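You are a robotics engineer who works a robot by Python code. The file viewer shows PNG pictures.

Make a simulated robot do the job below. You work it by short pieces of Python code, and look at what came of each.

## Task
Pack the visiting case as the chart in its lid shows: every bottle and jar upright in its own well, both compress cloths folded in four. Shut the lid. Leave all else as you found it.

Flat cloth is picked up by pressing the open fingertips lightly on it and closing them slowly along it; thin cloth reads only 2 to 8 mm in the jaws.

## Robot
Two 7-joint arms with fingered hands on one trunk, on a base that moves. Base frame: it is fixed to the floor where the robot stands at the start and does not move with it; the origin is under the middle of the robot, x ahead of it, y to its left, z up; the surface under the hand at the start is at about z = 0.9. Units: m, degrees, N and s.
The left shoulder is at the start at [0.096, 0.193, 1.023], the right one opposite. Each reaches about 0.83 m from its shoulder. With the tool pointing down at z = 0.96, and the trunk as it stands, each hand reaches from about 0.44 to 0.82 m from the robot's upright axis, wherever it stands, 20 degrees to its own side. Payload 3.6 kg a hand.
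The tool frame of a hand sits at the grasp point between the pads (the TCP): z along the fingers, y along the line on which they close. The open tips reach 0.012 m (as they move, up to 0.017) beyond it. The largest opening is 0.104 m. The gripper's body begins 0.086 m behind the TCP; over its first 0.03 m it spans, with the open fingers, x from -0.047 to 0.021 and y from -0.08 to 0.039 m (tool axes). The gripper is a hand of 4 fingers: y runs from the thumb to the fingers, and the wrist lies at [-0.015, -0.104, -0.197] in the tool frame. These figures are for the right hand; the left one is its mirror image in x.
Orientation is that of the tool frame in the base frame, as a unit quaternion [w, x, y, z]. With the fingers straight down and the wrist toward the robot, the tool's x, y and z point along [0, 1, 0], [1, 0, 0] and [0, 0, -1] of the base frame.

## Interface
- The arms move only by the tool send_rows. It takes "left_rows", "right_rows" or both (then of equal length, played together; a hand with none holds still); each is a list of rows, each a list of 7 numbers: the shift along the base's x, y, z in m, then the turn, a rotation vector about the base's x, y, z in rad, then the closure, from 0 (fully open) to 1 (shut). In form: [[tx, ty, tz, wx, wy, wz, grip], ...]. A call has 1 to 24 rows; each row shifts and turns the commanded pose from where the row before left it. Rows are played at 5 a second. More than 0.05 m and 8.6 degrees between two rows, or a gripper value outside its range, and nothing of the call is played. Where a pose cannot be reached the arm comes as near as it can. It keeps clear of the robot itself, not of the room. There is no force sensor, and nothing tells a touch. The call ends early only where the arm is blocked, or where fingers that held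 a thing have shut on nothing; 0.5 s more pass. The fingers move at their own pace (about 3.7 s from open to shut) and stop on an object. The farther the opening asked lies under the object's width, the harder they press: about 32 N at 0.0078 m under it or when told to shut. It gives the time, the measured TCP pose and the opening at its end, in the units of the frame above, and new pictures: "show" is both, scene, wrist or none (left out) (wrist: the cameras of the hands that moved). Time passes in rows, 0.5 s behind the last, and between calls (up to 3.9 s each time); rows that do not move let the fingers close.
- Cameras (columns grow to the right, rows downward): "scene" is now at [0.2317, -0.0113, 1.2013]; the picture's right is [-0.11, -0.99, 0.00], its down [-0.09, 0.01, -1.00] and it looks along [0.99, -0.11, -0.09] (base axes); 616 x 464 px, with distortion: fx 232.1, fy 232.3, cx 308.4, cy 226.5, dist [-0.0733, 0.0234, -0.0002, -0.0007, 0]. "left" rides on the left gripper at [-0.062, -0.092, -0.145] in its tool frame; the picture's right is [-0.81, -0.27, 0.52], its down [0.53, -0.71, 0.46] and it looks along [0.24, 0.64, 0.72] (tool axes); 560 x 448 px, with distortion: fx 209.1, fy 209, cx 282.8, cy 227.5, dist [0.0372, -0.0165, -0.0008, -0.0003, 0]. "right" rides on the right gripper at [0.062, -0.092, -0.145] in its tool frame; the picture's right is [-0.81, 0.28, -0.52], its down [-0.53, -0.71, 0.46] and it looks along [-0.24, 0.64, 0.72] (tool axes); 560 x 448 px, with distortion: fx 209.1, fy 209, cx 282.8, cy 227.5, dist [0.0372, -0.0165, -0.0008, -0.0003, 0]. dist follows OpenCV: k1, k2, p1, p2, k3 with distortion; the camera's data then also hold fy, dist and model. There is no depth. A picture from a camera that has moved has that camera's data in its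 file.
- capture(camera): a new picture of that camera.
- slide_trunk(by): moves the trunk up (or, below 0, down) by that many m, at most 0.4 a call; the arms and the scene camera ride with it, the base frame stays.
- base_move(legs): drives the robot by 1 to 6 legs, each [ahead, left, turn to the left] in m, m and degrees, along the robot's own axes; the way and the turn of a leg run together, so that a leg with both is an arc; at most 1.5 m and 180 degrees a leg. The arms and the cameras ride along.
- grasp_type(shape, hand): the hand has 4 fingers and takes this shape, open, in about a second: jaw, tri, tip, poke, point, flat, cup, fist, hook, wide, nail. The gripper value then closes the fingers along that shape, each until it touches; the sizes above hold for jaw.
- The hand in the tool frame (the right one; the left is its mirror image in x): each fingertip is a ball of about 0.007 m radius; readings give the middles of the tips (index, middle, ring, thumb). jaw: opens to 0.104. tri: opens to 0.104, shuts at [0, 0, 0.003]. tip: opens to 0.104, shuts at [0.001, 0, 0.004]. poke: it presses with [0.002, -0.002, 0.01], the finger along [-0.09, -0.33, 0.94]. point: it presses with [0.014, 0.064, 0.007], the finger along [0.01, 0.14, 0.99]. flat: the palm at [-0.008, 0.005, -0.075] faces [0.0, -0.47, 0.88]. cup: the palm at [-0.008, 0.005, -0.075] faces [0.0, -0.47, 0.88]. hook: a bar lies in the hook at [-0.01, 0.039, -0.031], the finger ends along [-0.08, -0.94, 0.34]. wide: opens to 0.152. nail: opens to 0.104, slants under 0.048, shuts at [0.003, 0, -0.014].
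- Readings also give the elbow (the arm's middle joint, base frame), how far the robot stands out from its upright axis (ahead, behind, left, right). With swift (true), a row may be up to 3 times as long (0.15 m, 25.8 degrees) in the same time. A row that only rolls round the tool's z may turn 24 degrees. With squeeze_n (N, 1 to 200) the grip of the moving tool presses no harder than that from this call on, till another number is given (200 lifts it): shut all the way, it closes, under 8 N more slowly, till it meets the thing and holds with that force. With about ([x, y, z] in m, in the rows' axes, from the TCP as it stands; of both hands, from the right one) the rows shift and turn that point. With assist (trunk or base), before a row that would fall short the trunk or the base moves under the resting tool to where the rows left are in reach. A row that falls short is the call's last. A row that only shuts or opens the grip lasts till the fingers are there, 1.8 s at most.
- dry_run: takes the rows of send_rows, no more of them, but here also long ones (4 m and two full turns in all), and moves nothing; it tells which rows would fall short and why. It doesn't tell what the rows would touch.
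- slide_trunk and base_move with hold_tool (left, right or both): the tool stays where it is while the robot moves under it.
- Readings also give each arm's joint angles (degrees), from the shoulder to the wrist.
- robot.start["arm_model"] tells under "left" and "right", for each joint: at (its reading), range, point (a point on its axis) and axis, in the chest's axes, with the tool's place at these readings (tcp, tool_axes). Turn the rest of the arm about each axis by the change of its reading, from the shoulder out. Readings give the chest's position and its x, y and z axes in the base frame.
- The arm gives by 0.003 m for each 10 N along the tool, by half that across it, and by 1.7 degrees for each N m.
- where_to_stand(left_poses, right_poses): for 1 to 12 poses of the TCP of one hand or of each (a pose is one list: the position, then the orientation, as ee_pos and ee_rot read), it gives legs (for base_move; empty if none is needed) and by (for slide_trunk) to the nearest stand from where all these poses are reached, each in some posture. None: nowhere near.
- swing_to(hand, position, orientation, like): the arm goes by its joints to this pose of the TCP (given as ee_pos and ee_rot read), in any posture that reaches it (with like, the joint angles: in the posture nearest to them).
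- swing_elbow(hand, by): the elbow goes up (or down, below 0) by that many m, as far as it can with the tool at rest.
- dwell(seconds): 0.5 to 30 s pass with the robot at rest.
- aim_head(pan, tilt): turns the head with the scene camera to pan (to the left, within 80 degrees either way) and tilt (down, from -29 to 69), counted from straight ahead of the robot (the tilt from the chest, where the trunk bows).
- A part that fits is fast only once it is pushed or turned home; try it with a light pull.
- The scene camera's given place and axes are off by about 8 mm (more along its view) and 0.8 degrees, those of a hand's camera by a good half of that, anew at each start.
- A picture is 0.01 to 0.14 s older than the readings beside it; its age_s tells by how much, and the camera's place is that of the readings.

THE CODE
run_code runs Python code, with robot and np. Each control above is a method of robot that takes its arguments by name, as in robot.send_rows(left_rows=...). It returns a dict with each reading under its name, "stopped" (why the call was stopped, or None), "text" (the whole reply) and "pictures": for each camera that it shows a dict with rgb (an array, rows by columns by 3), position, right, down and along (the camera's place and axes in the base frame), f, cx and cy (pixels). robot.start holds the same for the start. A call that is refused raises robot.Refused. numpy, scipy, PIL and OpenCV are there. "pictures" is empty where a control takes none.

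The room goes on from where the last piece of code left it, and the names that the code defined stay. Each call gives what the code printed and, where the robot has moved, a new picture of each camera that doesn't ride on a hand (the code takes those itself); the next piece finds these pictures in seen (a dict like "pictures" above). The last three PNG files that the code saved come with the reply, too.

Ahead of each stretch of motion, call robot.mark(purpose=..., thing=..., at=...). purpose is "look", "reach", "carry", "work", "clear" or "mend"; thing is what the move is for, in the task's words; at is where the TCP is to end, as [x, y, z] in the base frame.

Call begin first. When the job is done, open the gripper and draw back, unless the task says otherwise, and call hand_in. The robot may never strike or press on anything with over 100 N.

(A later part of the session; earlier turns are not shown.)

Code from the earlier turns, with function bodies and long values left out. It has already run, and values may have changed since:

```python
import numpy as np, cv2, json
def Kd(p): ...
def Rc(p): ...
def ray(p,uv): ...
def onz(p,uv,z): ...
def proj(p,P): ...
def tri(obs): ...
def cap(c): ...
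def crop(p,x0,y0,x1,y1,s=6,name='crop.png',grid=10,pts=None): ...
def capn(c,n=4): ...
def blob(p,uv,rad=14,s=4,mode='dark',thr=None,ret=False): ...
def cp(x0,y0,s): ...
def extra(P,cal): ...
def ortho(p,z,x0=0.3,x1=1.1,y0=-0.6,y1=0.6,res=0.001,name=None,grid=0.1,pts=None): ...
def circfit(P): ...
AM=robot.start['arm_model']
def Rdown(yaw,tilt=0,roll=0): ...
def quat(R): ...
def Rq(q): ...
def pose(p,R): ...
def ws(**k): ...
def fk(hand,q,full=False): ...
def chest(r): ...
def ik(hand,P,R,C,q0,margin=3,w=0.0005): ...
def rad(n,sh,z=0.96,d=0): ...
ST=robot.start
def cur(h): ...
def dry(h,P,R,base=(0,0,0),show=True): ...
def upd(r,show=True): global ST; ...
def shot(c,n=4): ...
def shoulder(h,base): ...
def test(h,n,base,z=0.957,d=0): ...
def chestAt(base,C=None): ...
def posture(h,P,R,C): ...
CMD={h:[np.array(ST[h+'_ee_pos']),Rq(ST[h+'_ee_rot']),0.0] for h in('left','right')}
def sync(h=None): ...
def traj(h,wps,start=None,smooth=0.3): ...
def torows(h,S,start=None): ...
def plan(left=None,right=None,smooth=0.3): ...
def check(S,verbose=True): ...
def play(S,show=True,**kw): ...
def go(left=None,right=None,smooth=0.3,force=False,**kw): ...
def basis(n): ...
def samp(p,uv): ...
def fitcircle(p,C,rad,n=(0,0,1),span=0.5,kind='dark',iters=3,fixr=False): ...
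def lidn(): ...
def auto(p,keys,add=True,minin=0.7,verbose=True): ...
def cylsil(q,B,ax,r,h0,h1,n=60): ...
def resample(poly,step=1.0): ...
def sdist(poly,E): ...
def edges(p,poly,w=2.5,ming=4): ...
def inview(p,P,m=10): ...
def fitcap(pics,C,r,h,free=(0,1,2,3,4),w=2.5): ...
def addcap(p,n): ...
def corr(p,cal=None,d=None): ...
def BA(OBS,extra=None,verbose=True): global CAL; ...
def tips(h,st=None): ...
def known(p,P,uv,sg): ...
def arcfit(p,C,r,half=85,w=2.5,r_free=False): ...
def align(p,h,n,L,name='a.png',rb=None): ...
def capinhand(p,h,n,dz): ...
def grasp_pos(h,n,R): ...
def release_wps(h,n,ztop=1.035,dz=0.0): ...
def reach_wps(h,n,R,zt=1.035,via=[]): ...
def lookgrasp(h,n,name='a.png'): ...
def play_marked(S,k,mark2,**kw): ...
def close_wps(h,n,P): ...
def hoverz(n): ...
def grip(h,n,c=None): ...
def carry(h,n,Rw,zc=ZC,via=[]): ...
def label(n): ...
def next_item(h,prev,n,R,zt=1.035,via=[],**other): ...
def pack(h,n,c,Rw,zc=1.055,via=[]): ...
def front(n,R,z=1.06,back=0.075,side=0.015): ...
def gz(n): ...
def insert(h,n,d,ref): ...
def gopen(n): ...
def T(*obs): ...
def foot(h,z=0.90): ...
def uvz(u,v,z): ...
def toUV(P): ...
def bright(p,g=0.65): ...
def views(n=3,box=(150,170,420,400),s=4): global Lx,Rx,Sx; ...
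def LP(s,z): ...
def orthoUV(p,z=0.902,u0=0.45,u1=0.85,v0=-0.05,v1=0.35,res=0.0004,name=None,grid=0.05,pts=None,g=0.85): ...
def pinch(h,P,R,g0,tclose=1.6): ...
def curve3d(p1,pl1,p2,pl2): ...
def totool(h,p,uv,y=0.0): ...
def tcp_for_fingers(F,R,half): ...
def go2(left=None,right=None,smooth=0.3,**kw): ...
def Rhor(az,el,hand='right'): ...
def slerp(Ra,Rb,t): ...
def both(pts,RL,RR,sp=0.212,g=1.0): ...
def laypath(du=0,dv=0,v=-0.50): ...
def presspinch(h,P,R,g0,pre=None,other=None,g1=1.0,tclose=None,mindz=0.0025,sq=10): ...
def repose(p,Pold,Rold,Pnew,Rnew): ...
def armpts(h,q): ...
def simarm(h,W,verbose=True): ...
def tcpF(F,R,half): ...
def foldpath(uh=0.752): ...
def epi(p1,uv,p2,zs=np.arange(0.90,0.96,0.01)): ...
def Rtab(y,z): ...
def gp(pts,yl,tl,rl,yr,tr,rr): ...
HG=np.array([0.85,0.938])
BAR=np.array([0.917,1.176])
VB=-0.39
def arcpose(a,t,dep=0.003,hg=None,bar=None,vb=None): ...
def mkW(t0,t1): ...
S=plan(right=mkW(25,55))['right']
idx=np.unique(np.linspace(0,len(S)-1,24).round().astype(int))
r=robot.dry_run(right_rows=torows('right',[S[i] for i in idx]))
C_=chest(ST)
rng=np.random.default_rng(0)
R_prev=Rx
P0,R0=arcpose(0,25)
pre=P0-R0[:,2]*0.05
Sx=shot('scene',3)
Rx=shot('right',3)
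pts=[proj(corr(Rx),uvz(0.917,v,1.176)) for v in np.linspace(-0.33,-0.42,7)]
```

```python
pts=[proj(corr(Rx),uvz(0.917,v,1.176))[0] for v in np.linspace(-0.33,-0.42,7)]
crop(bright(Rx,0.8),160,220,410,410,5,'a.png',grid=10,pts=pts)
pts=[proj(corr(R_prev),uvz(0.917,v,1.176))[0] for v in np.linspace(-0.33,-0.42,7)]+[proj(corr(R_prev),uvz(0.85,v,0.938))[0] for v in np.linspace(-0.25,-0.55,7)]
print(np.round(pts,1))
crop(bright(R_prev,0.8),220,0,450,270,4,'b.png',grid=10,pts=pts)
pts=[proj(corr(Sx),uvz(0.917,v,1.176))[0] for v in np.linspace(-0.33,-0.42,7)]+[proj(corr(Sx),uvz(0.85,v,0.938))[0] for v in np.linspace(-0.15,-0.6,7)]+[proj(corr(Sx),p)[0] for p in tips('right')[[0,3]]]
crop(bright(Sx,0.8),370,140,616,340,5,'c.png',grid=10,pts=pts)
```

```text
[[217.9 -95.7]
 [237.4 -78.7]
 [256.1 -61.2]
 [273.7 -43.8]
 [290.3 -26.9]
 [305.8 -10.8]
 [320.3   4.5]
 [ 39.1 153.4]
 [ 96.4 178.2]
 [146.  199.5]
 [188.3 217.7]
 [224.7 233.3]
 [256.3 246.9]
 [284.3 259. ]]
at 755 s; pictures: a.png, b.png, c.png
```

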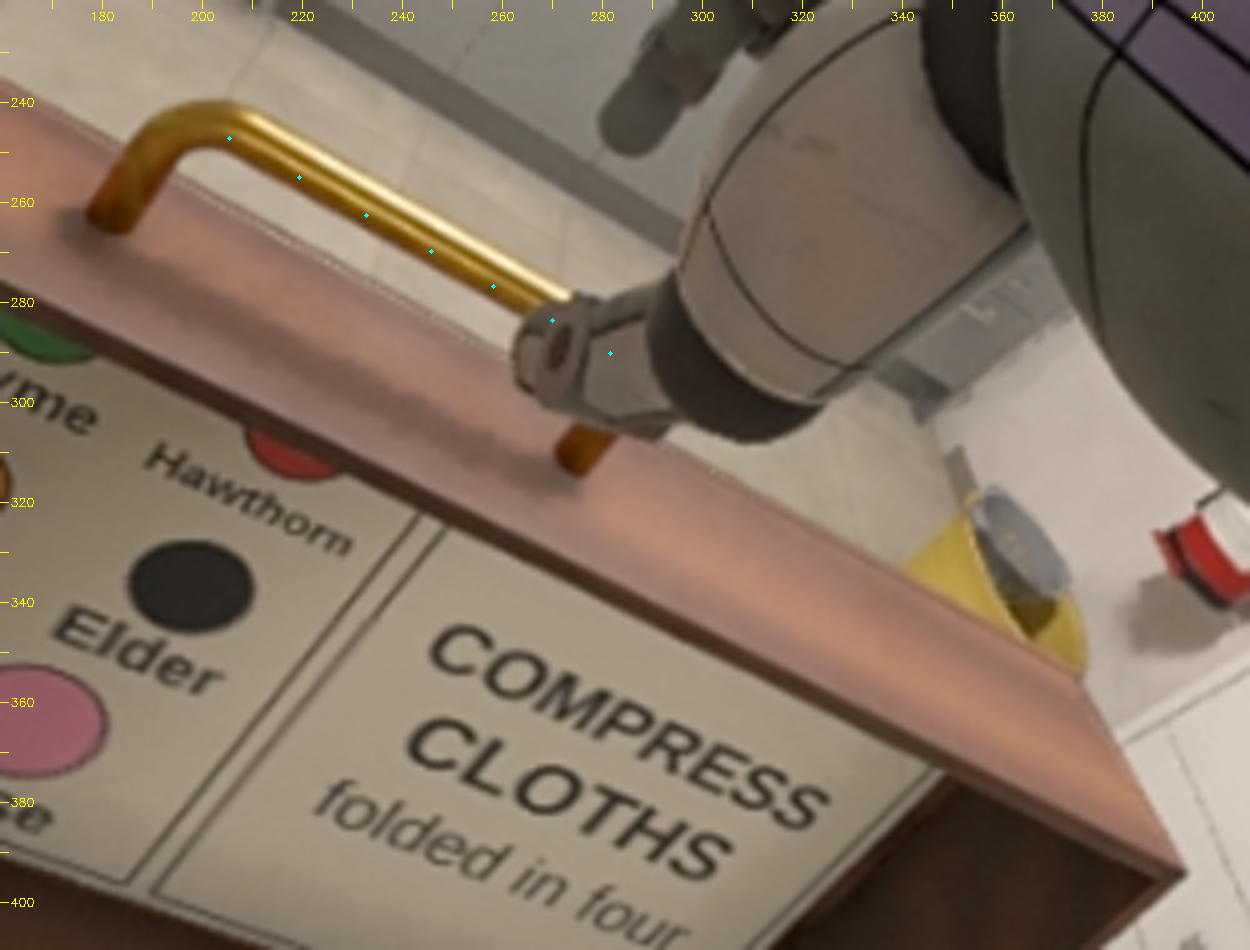

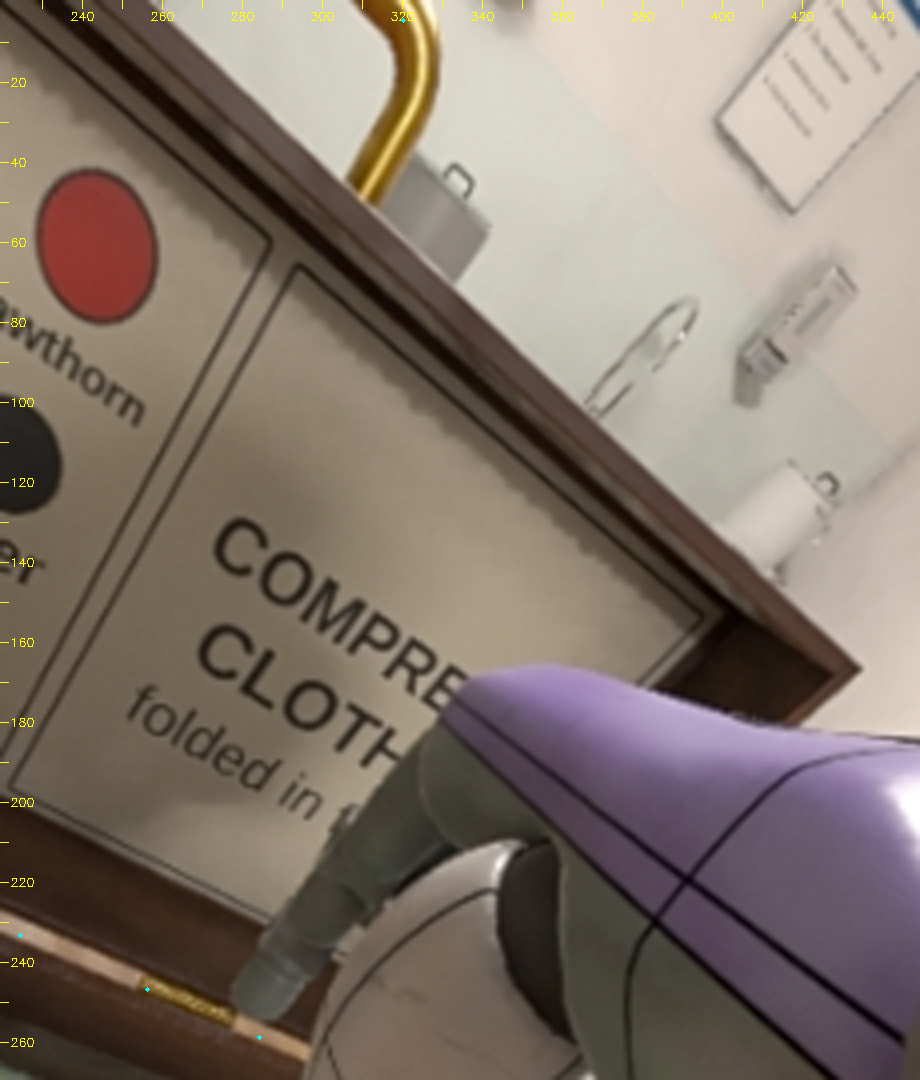

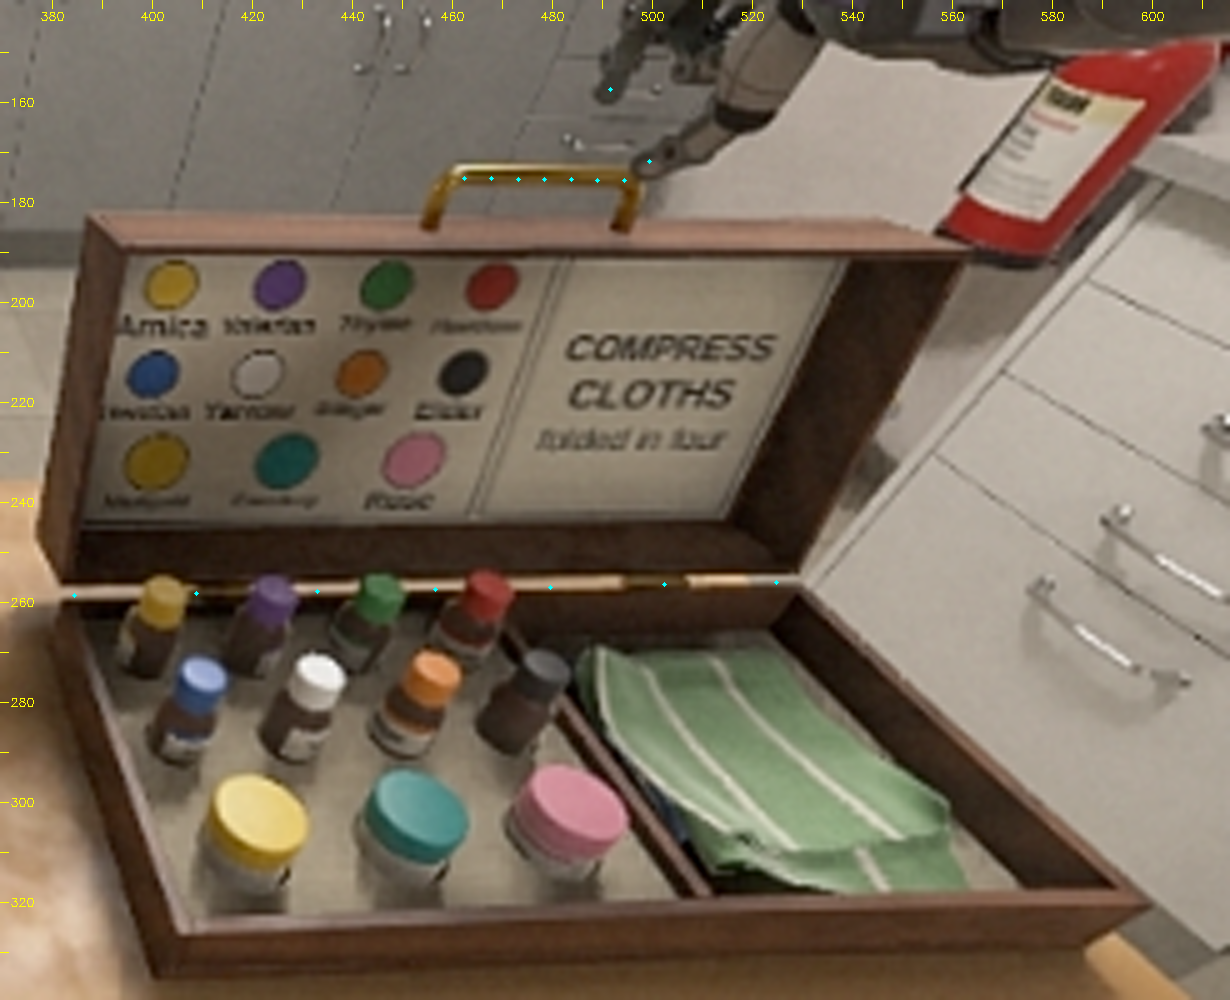

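```python
print('lid corner',toUV(T((R_prev,(434.3,166.6)),(Rx,(396.3,394.0)))).round(4))
print('lid corner3',toUV(T((R_prev,(434.3,166.6)),(Rx,(396.3,394.0)),(Sx,(563.5,189.5)))).round(4))
print('post R',toUV(T((Rx,(275,311.5)),(Sx,(493.5,185.2)))).round(4))
print('post L',toUV(T((Rx,(181.5,263.3)),(Sx,(455.5,184.8)))).round(4))
print('elder',toUV(T((R_prev,(221.5,113)),(Rx,(197.6,337)))).round(4))
print('hinge R start',toUV(T((R_prev,(254.7,245.5)),(Sx,(494,256.3)))).round(4))
print('hinge R end',toUV(T((R_prev,(278,254.7)),(Sx,(507.3,256)))).round(4))
print('front R corner', toUV(onz(corr(Sx),(599.5,319.8),0.937)).round(4), 'front L', toUV(onz(corr(Sx),(405,326.5),0.937)).round(4))
from scipy.optimize import least_squares
def linedist(p,u,z,px):
    q=proj(corr(p),np.array([uvz(u,v,z) for v in np.linspace(-0.31,-0.44,60)]))
    d=q-np.array(px); i=np.argmin((d**2).sum(1)); i=min(i,58); t=q[i+1]-q[i]; t/=np.linalg.norm(t)
    return t[0]*d[i,1]-t[1]*d[i,0]
obs=[(Rx,(220,252)),(Rx,(250,269)),(Sx,(475,174.2)),(R_prev,(316.5,0))]
f=lambda x:[linedist(p,x[0],x[1],px) for p,px in obs]
s=least_squares(f,[0.917,1.176],diff_step=1e-4); print(s.x,np.round(s.fun,2))
# refine the bar's edges in the hand picture
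g=Rx['rgb'].astype(float)
yel=(g[...,0]-g[...,2])
for x in (215,225,235,245,255):
    col=yel[235:285,x]; print(x,[int(c) for c in col])
```

```text
[ 0.9789 -0.4449  1.1516] [[0.2, 0.0], [-0.2, -0.1]]
lid corner [ 0.8867 -0.6082  1.1516]
[ 0.979  -0.4448  1.1516] [[0.1, -0.1], [-0.4, -0.3], [0.2, 0.0]]
lid corner3 [ 0.8869 -0.608   1.1516]
[ 0.9764 -0.2658  1.1479] [[-0.1, -0.6], [0.2, 0.2]]
post R [ 0.9154 -0.4313  1.1479]
[ 0.9547 -0.1562  1.1491] [[0.1, -0.7], [0.1, 0.2]]
post L [ 0.9131 -0.3196  1.1491]
[ 0.9703 -0.2177  1.0505] [[-0.1, -0.0], [0.1, 0.0]]
elder [ 0.9177 -0.3829  1.0505]
[ 0.9231 -0.3412  0.9397] [[-0.0, 0.0], [-0.0, 0.0]]
hinge R start [ 0.8498 -0.4963  0.9397]
[ 0.9251 -0.3785  0.9459] [[-0.1, 0.6], [-0.1, -0.3]]
hinge R end [ 0.8453 -0.5334  0.9459]
front R corner [ 0.6401 -0.6172  0.937 ] front L [ 0.6371 -0.142   0.937 ]
[0.92124554 1.17629914] [-0.08 -0.01  0.37 -0.03]
215 [36, 36, 36, 36, 36, 36, 38, 42, 53, 73, 89, 98, 101, 103, 108, 112, 109, 98, 86, 73, 61, 48, 41, 37, 37, 37, 37, 36, 37, 38, 38, 39, 38, 42, 44, 48, 51, 55, 59, 62, 61, 62, 60, 60, 60, 60, 61, 59, 57, 53]
225 [36, 36, 37, 35, 36, 36, 36, 36, 36, 36, 37, 37, 40, 47, 57, 68, 74, 77, 88, 100, 111, 115, 109, 95, 85, 71, 56, 44, 39, 38, 37, 37, 37, 38, 39, 40, 40, 40, 42, 44, 46, 48, 50, 53, 55, 58, 60, 61, 61, 61]
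235 [20, 24, 30, 32, 34, 35, 35, 36, 37, 36, 37, 38, 37, 36, 38, 37, 38, 39, 42, 50, 63, 71, 73, 80, 91, 104, 113, 114, 105, 91, 77, 63, 48, 41, 39, 38, 38, 37, 37, 37, 39, 40, 41, 41, 43, 44, 45, 48, 49, 52]
245 [17, 16, 16, 16, 16, 17, 20, 24, 28, 31, 34, 35, 35, 35, 36, 35, 36, 36, 36, 36, 38, 38, 40, 43, 45, 55, 66, 72, 70, 81, 91, 105, 113, 114, 105, 92, 75, 59, 46, 41, 38, 38, 38, 38, 38, 39, 39, 39, 40, 42]
255 [16, 16, 16, 16, 16, 17, 17, 16, 17, 17, 17, 17, 20, 25, 29, 32, 34, 35, 35, 36, 36, 37, 38, 38, 37, 38, 38, 40, 40, 42, 47, 58, 67, 73, 76, 85, 96, 109, 115, 111, 99, 84, 67, 51, 41, 37, 37, 37, 37, 36]
at 755 s; pictures: none, as the robot has not moved
```

```python
HG=np.array([0.850,0.939]); BAR=np.array([0.920,1.177]); VB=-0.385
P0,R0=arcpose(0,25,0.003)
go(right=[(P0-R0[:,2]*0.02,R0,0.70,0.08),(P0,R0,0.72,0.04)])
r=robot.send_rows(right_rows=[[0,0,0,0,0,0,1.0]],squeeze_n=10); upd(r,False); CMD['right'][2]=1.0
print(r['stopped'],r['right_opening'],r['right_fingertips'],toUV(cur('right')[0]))
Sx=shot('scene',3);Rx=shot('right',3)
crop(bright(Sx,0.8),400,100,616,260,5,'a.png',grid=10)
crop(bright(Rx,0.8),140,160,400,380,4,'b.png',grid=10)
```

```text
t=756.4 right at [ 0.974  -0.2191  1.1742] err [-0.1  0.1 -0.1] rot [-0.3  0.1 -0.2] open 0.0296 q [92.9, 58.2, -71.8, 56.7, 84.1, -35.2, -4.6] elb [0.514, -0.271, 1.28]
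None 0.0033 [[0.0023, 0.0029, 0.0035], [-0.0085, -0.003, -0.0571], [-0.0247, -0.0047, -0.0643], [0.0004, -0.0092, 0.002]] [ 0.92116809 -0.38541447  1.1727    ]
at 759 s; pictures: scene, a.png, b.png
```

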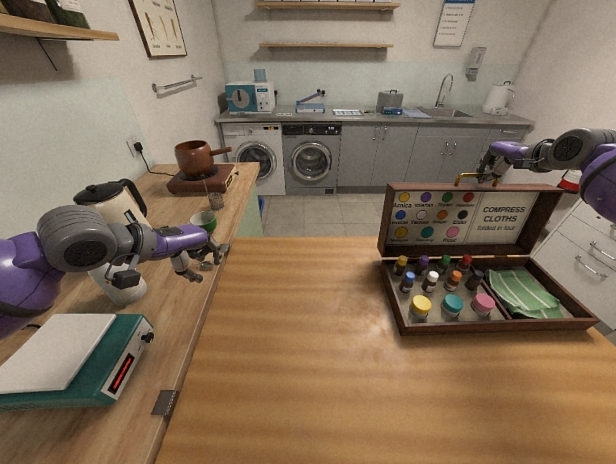

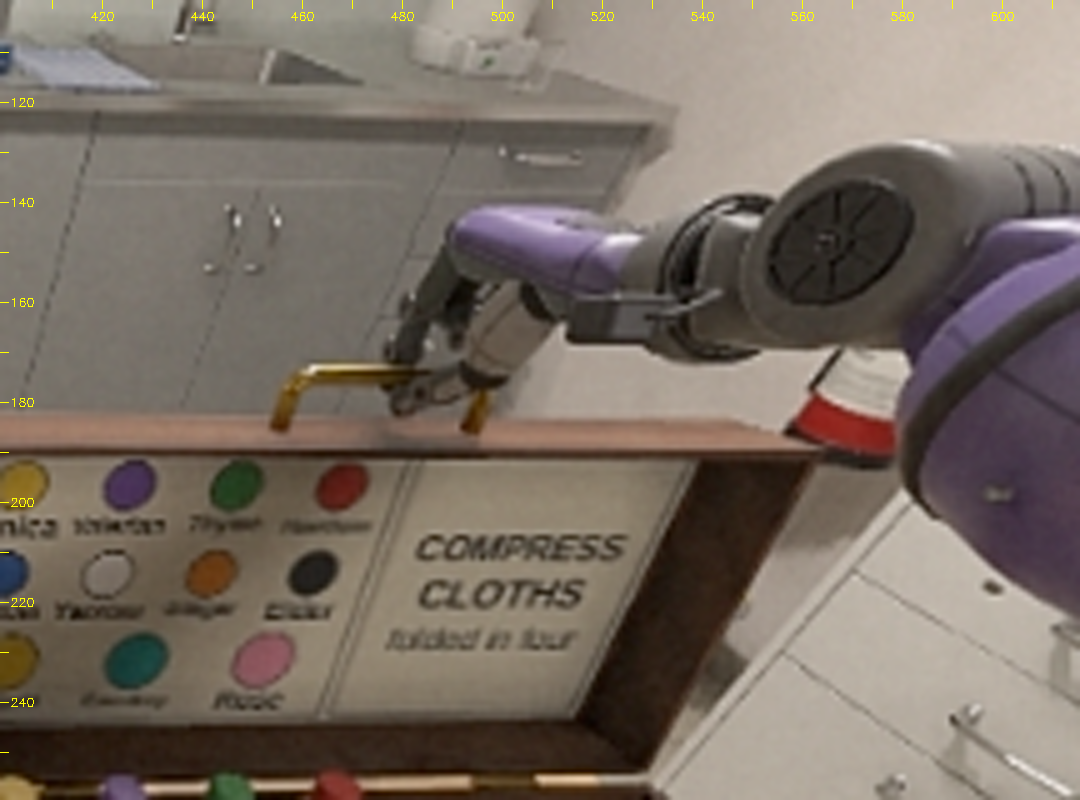

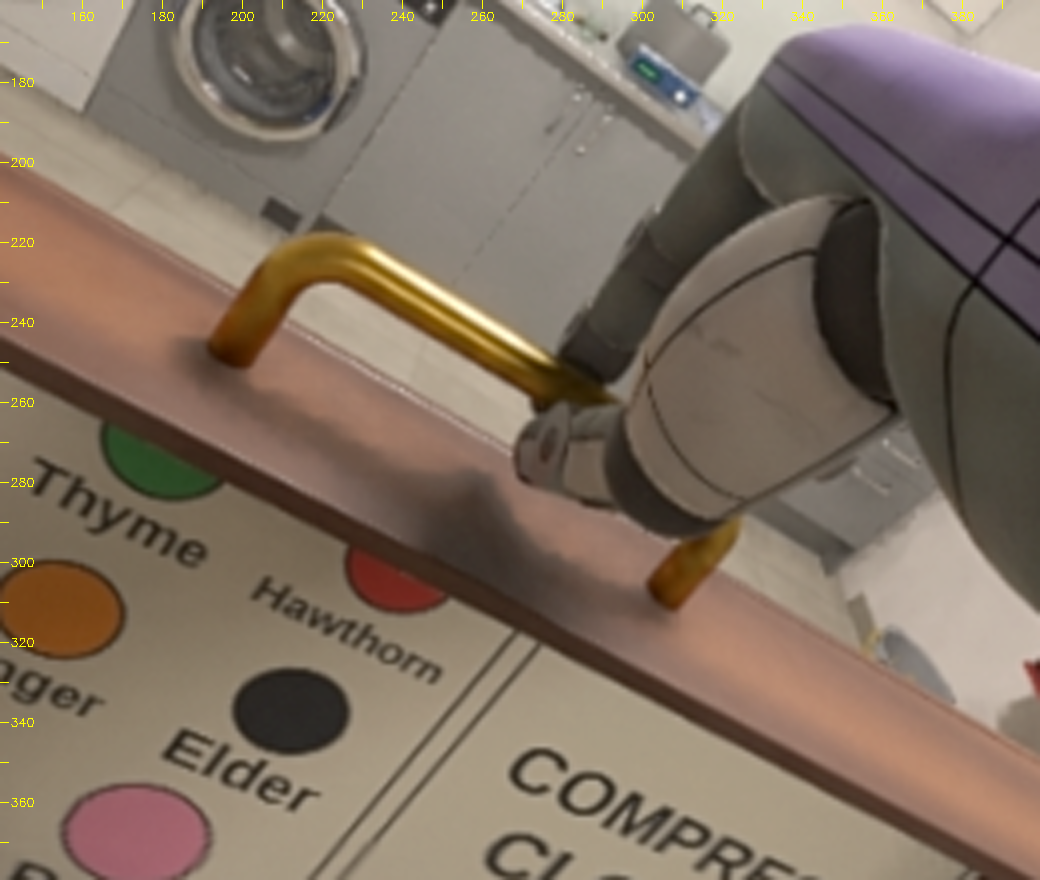

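```python
DEP=0.0045
tl=lambda a:25+30*a/99.5
def arcW(a0,a1,sp=0.11):
    n=max(2,int(np.ceil(abs(a1-a0)/4))); return [(*arcpose(a,tl(a),DEP),1.0,sp) for a in np.linspace(a0,a1,n+1)[1:]]
Sfull=plan(right=arcW(0,99.5)); print(len(Sfull['right']),check(Sfull))
Pend,_=arcpose(99.5,55,DEP)
robot.mark(purpose='work',thing='shut the lid of the visiting case',at=[float(x) for x in Pend])
r=go2(right=arcW(0,55))
print(r['stopped'],r['right_opening'],r['right_fingertips'])
Sx=shot('scene',3);Rx=shot('right',3);Lx=shot('left',3)
crop(bright(Sx,0.8),356,120,616,360,4,'a.png',grid=10)
crop(bright(Rx,0.8),140,160,400,380,4,'b.png',grid=10)
crop(bright(Lx,0.8),300,0,560,160,4,'c.png',grid=10)
```

```text
21 True
t=761.8 right at [ 0.7553 -0.2582  1.1333] err [ 0.9 -0.3  3.8] rot [ 0.2  0.2 -0. ] open 0.0027 q [114.0, 107.9, -115.6, 114.0, -0.5, -7.7, 83.1] elb [0.273, -0.368, 1.27]
None 0.0027 [[0.0002, 0.0046, 0.0041], [-0.0077, -0.0028, -0.0592], [-0.0251, -0.0045, -0.0649], [-0.0001, -0.0103, 0.0026]]
at 762 s; pictures: scene, a.png, b.png, c.png
```

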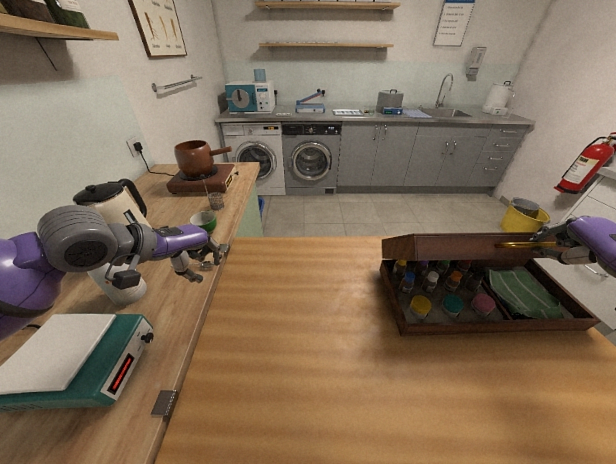

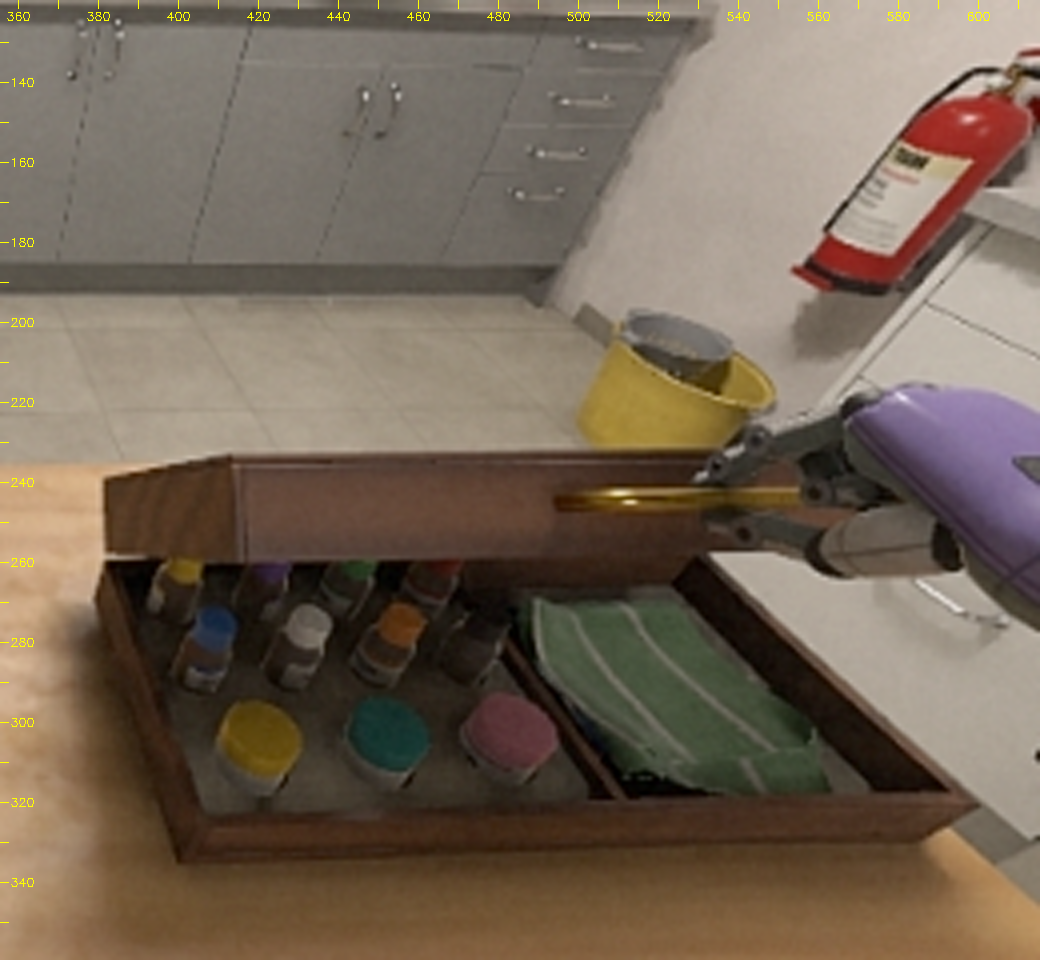

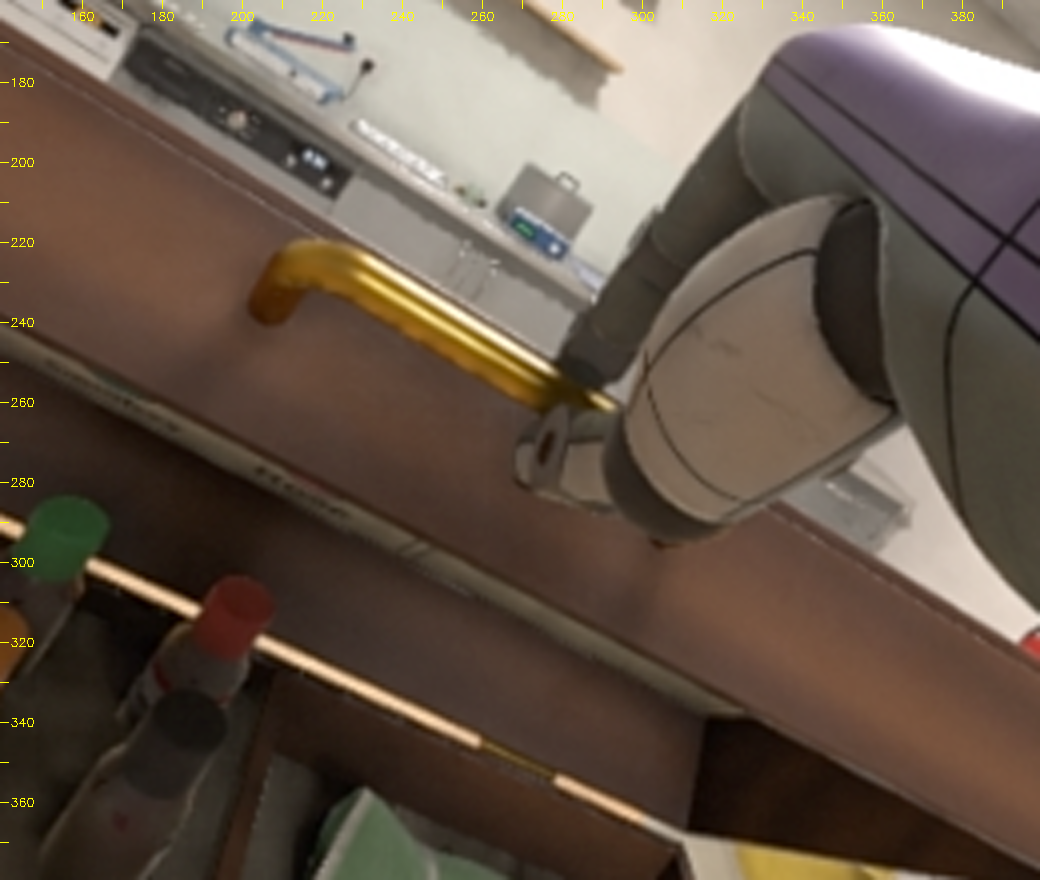

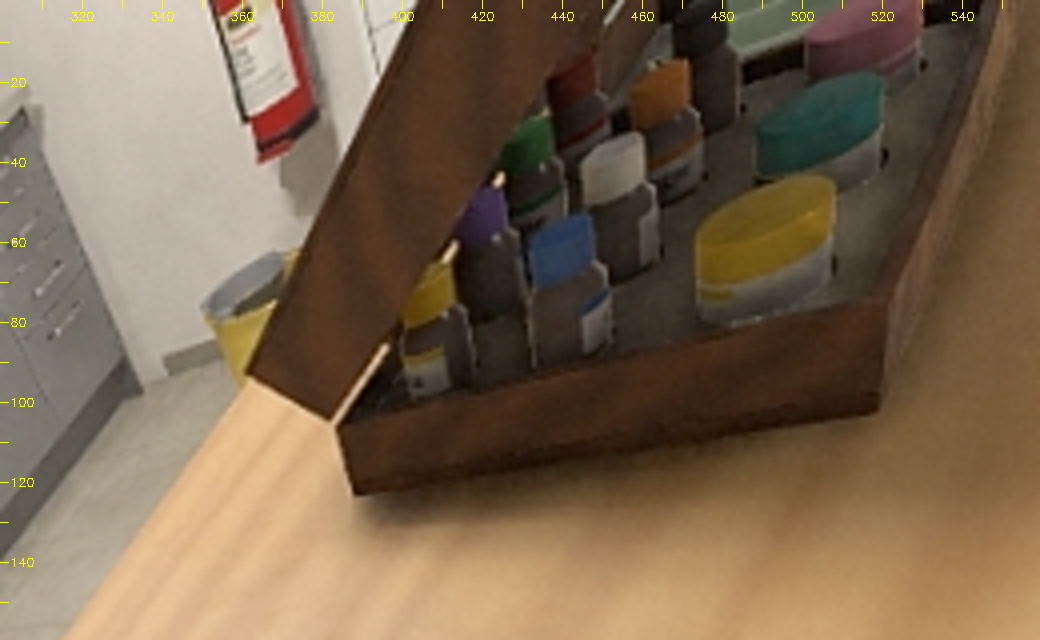

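```python
S2=plan(right=arcW(55,99.5,0.08))
print(len(S2['right']),robot.dry_run(right_rows=torows('right',S2['right']))['text'])
print(toUV(cur('right')[0]),toUV(CMD['right'][0]),ST['chest position'],ST['trunk travel left (down, up)'])
C_=chest(ST)
for a,t in[(70,tl(70)),(85,tl(85)),(99.5,55),(99.5,45)]:
    P,R=arcpose(a,t,DEP); sols=[]
    for k in range(50):
        q0=np.array([rng.uniform(60,165),rng.uniform(92,140),rng.uniform(-145,-80),rng.uniform(80,120),rng.uniform(-90,90),rng.uniform(-30,80),rng.uniform(0,120)])
        q,e,el=ik('right',P,R,C_,q0,margin=1)
        if e<1e-3: sols.append((el[2],q,el))
    sols.sort(key=lambda x:-x[0]); print('a',a,t,len(sols))
    for s in sols[::5]: print('  ',s[1].round(0),toUV(s[2]).round(3))
```

```text
14 every row is in reach
right fingertips at the last pose, as now bent (base frame): [[0.67, -0.272, 0.968], [0.617, -0.29, 0.999], [0.614, -0.308, 1.001], [0.661, -0.275, 0.957]]
[ 0.69898934 -0.38543383  1.1333    ] [ 0.69817883 -0.385       1.12948585] [0.2346, 0.1294, 1.3015] [-0.519, 0.017]
a 70 46.10552763819096 50
   [ 70. 107. -99. 115. 100.  33. -15.] [ 0.215 -0.412  1.327]
   [  87.  109. -111.  115.   99.   27.  -17.] [ 0.199 -0.41   1.306]
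   [ 135.  124. -137.  115.  -50.   -1.  116.] [ 0.155 -0.376  1.192]
   [ 135.  124. -137.  115.  -22.   -0.   88.] [ 0.154 -0.376  1.191]
   [ 136.  124. -137.  115.   -7.   -0.   73.] [ 0.154 -0.375  1.19 ]
   [ 136.  124. -137.  115.   -3.   -0.   68.] [ 0.154 -0.375  1.19 ]
   [ 136.  124. -137.  115.   10.   -0.   56.] [ 0.154 -0.375  1.19 ]
   [ 136.  124. -137.  115.   22.   -0.   43.] [ 0.154 -0.375  1.189]
   [ 136.  124. -137.  115.   35.   -1.   31.] [ 0.154 -0.375  1.189]
   [ 136.  124. -137.  115.   46.   -1.   19.] [ 0.154 -0.374  1.188]
a 85 50.62814070351759 50
   [  84.  103. -125.  110.  -90.  -48.  168.] [ 0.222 -0.415  1.295]
   [ 142.  135. -146.  110.   15.   12.   40.] [ 0.13  -0.339  1.144]
   [ 142.  135. -146.  110.   14.   12.   40.] [ 0.13  -0.339  1.144]
   [ 142.  135. -146.  110.   14.   12.   40.] [ 0.13  -0.339  1.144]
   [ 143.  136. -146.  110.    5.   11.   48.] [ 0.13  -0.334  1.137]
   [ 144.  137. -145.  110.   -2.   11.   55.] [ 0.13  -0.33   1.132]
   [ 146.  139. -145.  110.  -19.   12.   70.] [ 0.13  -0.321  1.121]
   [ 147.  141. -144.  110.  -27.   13.   78.] [ 0.13  -0.316  1.114]
   [ 149.  142. -143.  110.  -37.   14.   86.] [ 0.131 -0.31   1.106]
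   [ 152.  146. -142.  110.  -52.   17.   98.] [ 0.134 -0.296  1.09 ]
a 99.5 55 10
   [  86.   88. -146.   98.   94.   73.  -10.] [ 0.292 -0.417  1.267]
   [  86.   88. -146.   98.   94.   73.  -10.] [ 0.292 -0.417  1.267]
a 99.5 45 13
   [  83.   97. -133.  104.   93.   53.  -12.] [ 0.253 -0.418  1.283]
   [  99.   99. -146.  104.   90.   49.  -12.] [ 0.238 -0.416  1.275]
   [  99.   99. -146.  104.   90.   49.  -12.] [ 0.238 -0.416  1.274]
at 762 s; pictures: scene
```

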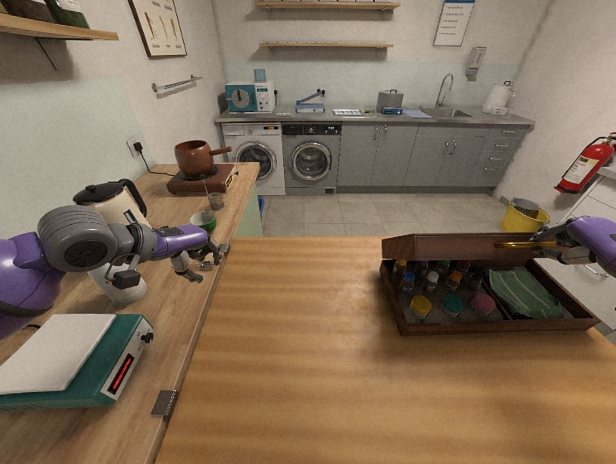

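```python
t55=tl(55)
tl=lambda a:t55+(49-t55)*(a-55)/44.5
print(robot.dry_run(right_rows=torows('right',plan(right=arcW(55,100,0.08))['right']))['text'])
r=go2(right=arcW(55,94,0.08))
print(r['stopped'],r['right_opening'],r['right_fingertips'])
Sx=shot('scene',3);Rx=shot('right',3);Lx=shot('left',3)
crop(bright(Sx,0.8),356,180,616,400,4,'a.png',grid=10)
crop(bright(Rx,0.8),0,100,420,448,3,'b.png',grid=10)
crop(bright(Lx,0.8),300,0,560,160,4,'c.png',grid=10)
```

```text
every row is in reach
right fingertips at the last pose, as now bent (base frame): [[0.67, -0.272, 0.965], [0.62, -0.29, 1.001], [0.617, -0.307, 1.004], [0.66, -0.275, 0.954]]
t=765.0 right at [ 0.6704 -0.2721  0.9948] err [1.8 0.9 5.6] rot [ 0.1 -0.   0.2] open 0.0033 q [148.1, 142.4, -146.2, 106.7, -29.5, 14.8, 77.2] elb [0.179, -0.281, 1.108]
None 0.0033 [[0.001, 0.0057, 0.0034], [-0.0077, -0.0028, -0.0592], [-0.0251, -0.0045, -0.0649], [0.0001, -0.0077, 0.0015]]
at 765 s; pictures: scene, a.png, b.png, c.png
```

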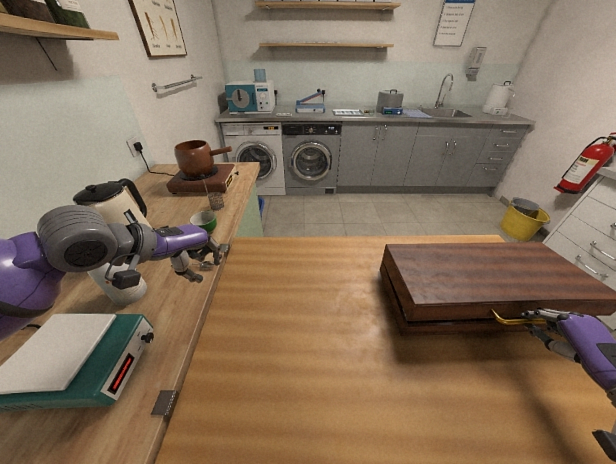

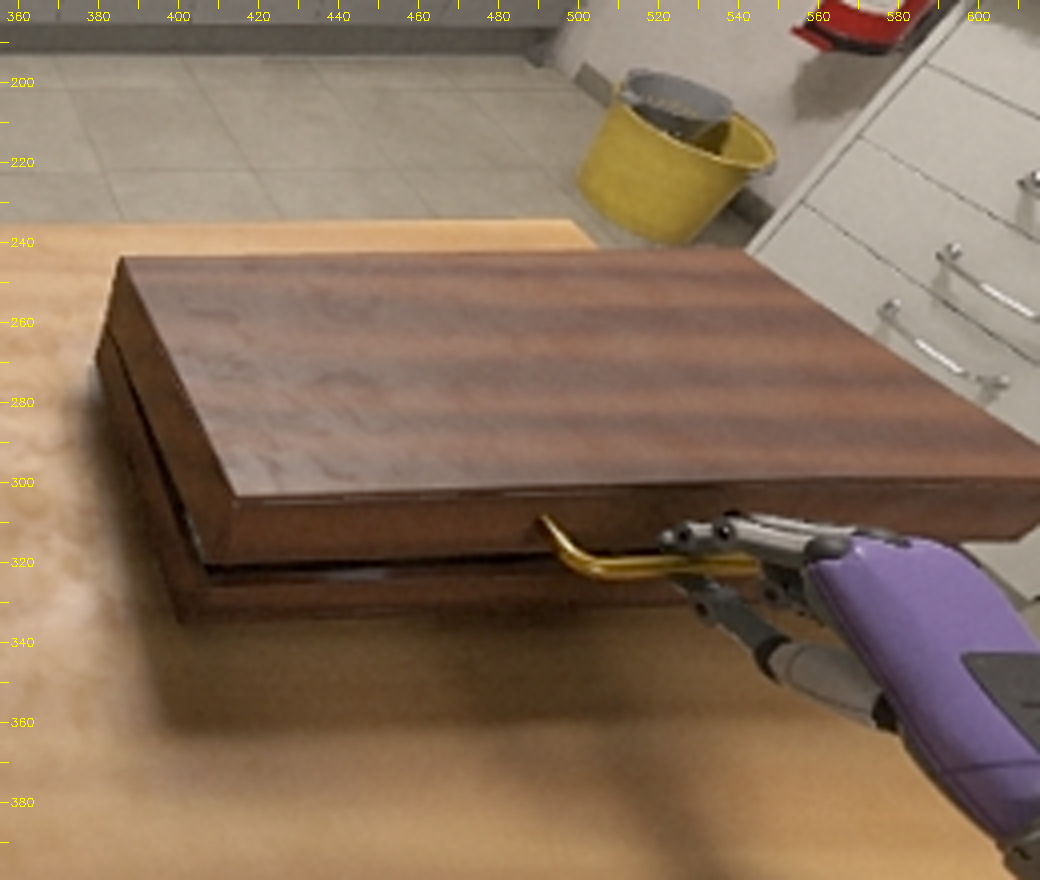

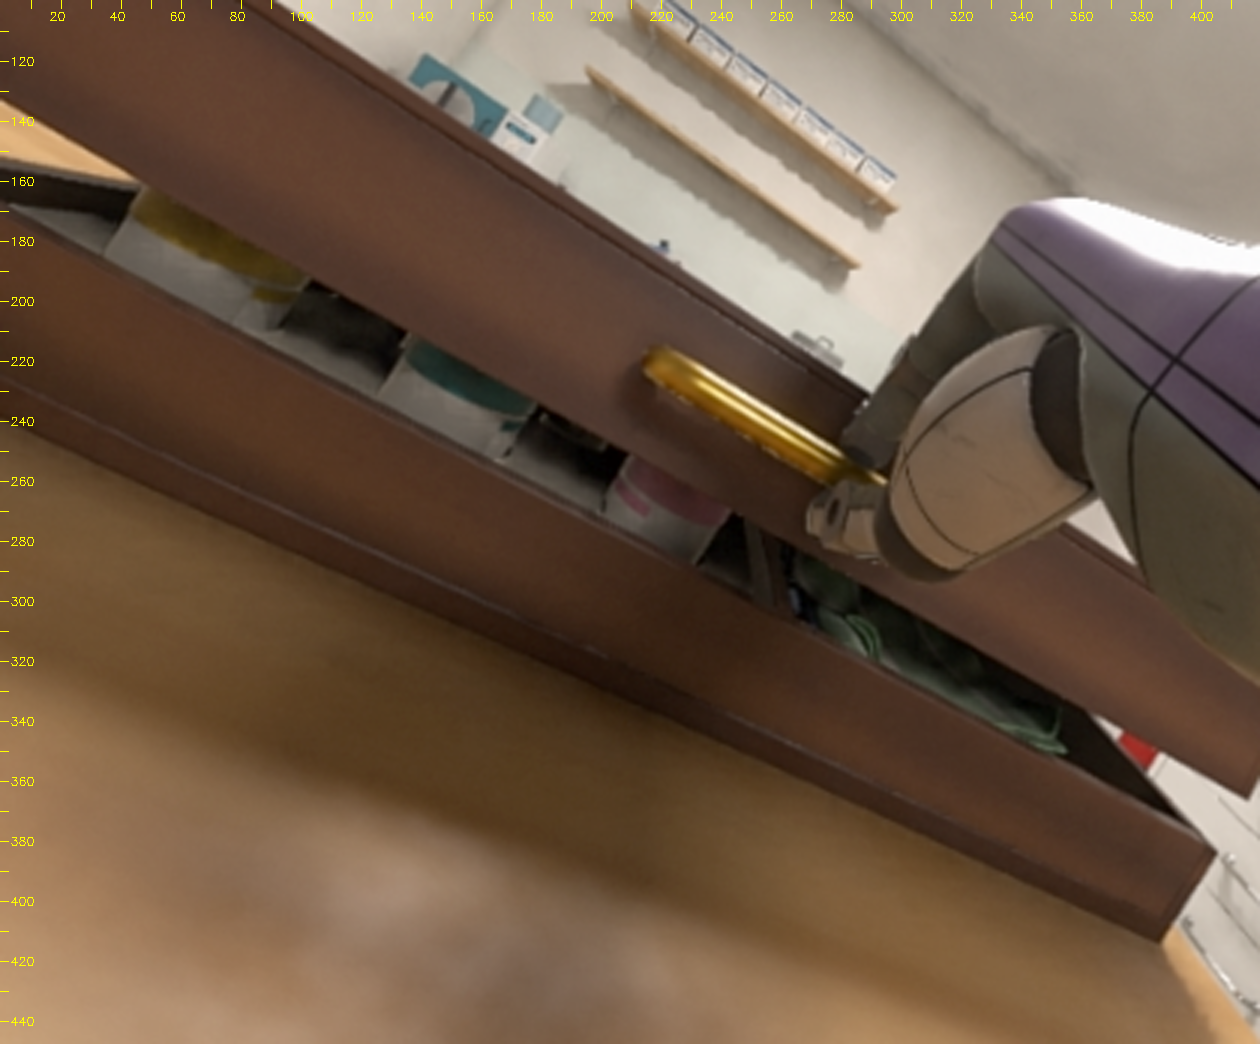

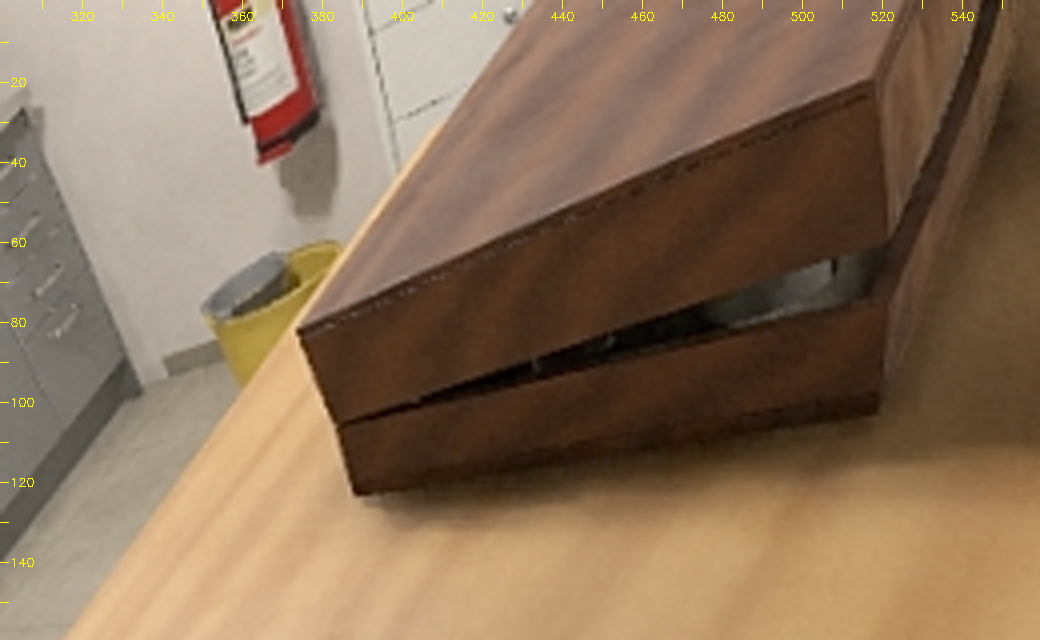

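```python
W=arcW(94,99.5,0.03)
print(robot.dry_run(right_rows=torows('right',plan(right=W)['right']))['text'])
r=go2(right=W)
print(r['stopped'],r['right_opening'],r['right_fingertips'],toUV(cur('right')[0]))
Sx=shot('scene',3);Rx=shot('right',3);Lx=shot('left',3)
crop(bright(Sx,0.8),356,180,616,400,4,'a.png',grid=10)
crop(bright(Rx,0.8),0,100,420,448,3,'b.png',grid=10)
crop(bright(Lx,0.8),300,0,560,160,4,'c.png',grid=10)
```

```text
right hand would fall short: row 5 (row 5: joint 2, 3 at its end (1 is at the shoulder); short by 0.004 m and 0.0 degrees; another posture of the arm reaches the last pose; with assist the robot looks for a place from which the rows are in reach)
right fingertips at the last pose, as now bent (base frame): [[0.671, -0.272, 0.968], [0.621, -0.29, 1.003], [0.618, -0.307, 1.006], [0.661, -0.275, 0.959]]
DRY 6 rows: right hand would fall short: row 5 (row 5: joint 2, 3 at its end (1 is at the shoulder); short by 0.004 m and 0.0 degrees; another posture of the arm reaches the last pose; with assist the robot looks for a place from which the rows are in reach)
right fingertips at the last pose, as now bent (base frame): [[0.671, -0.272, 0.968], [0.621, -0.29, 1.003], [0.618, -0.307, 1.006], [0.661, -0.275, 0.959]]
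Traceback (most recent call last):
  File "code251", line 3, in <module>
    r=go2(right=W)
  File "code75", line 5, in go2
    if not check(S): raise RuntimeError('dry run falls short')
                     ^^^^^^^^^^^^^^^^^^^^^^^^^^^^^^^^^^^^^^^^^
RuntimeError: dry run falls short
at 765 s; pictures: scene
```

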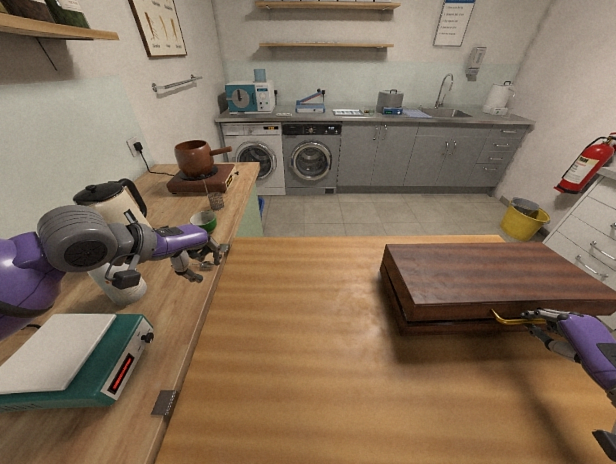

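```python
t94=tl(94)
tl2=lambda a:t94+(44-t94)*(a-94)/5.5
W=[(*arcpose(a,tl2(a),DEP),1.0,0.03) for a in np.linspace(94,99.5,4)[1:]]
txt=robot.dry_run(right_rows=torows('right',plan(right=W)['right']))['text']; print(txt)
r=go2(right=W)
print(r['stopped'],r['right_opening'],r['right_fingertips'],toUV(cur('right')[0]))
Sx=shot('scene',3);Rx=shot('right',3);Lx=shot('left',3)
crop(bright(Sx,0.8),356,180,616,400,4,'a.png',grid=10)
crop(bright(Rx,0.8),0,100,420,448,3,'b.png',grid=10)
crop(bright(Lx,0.8),300,0,560,160,4,'c.png',grid=10)
```

```text
every row is in reach
right fingertips at the last pose, as now bent (base frame): [[0.671, -0.272, 0.967], [0.624, -0.289, 1.007], [0.621, -0.307, 1.01], [0.66, -0.275, 0.959]]
t=766.7 right at [ 0.6662 -0.2726  0.9713] err [1.7 1.2 5.8] rot [0.3 0.1 0.3] open 0.0034 q [150.6, 144.7, -146.3, 105.2, -50.8, 17.1, 95.6] elb [0.18, -0.271, 1.095]
None 0.0034 [[0.001, 0.0057, 0.0034], [-0.0077, -0.0028, -0.0592], [-0.0251, -0.0045, -0.0649], [0.0002, -0.0073, 0.002]] [ 0.60874243 -0.38414301  0.9713    ]
at 767 s; pictures: scene, a.png, b.png, c.png
```

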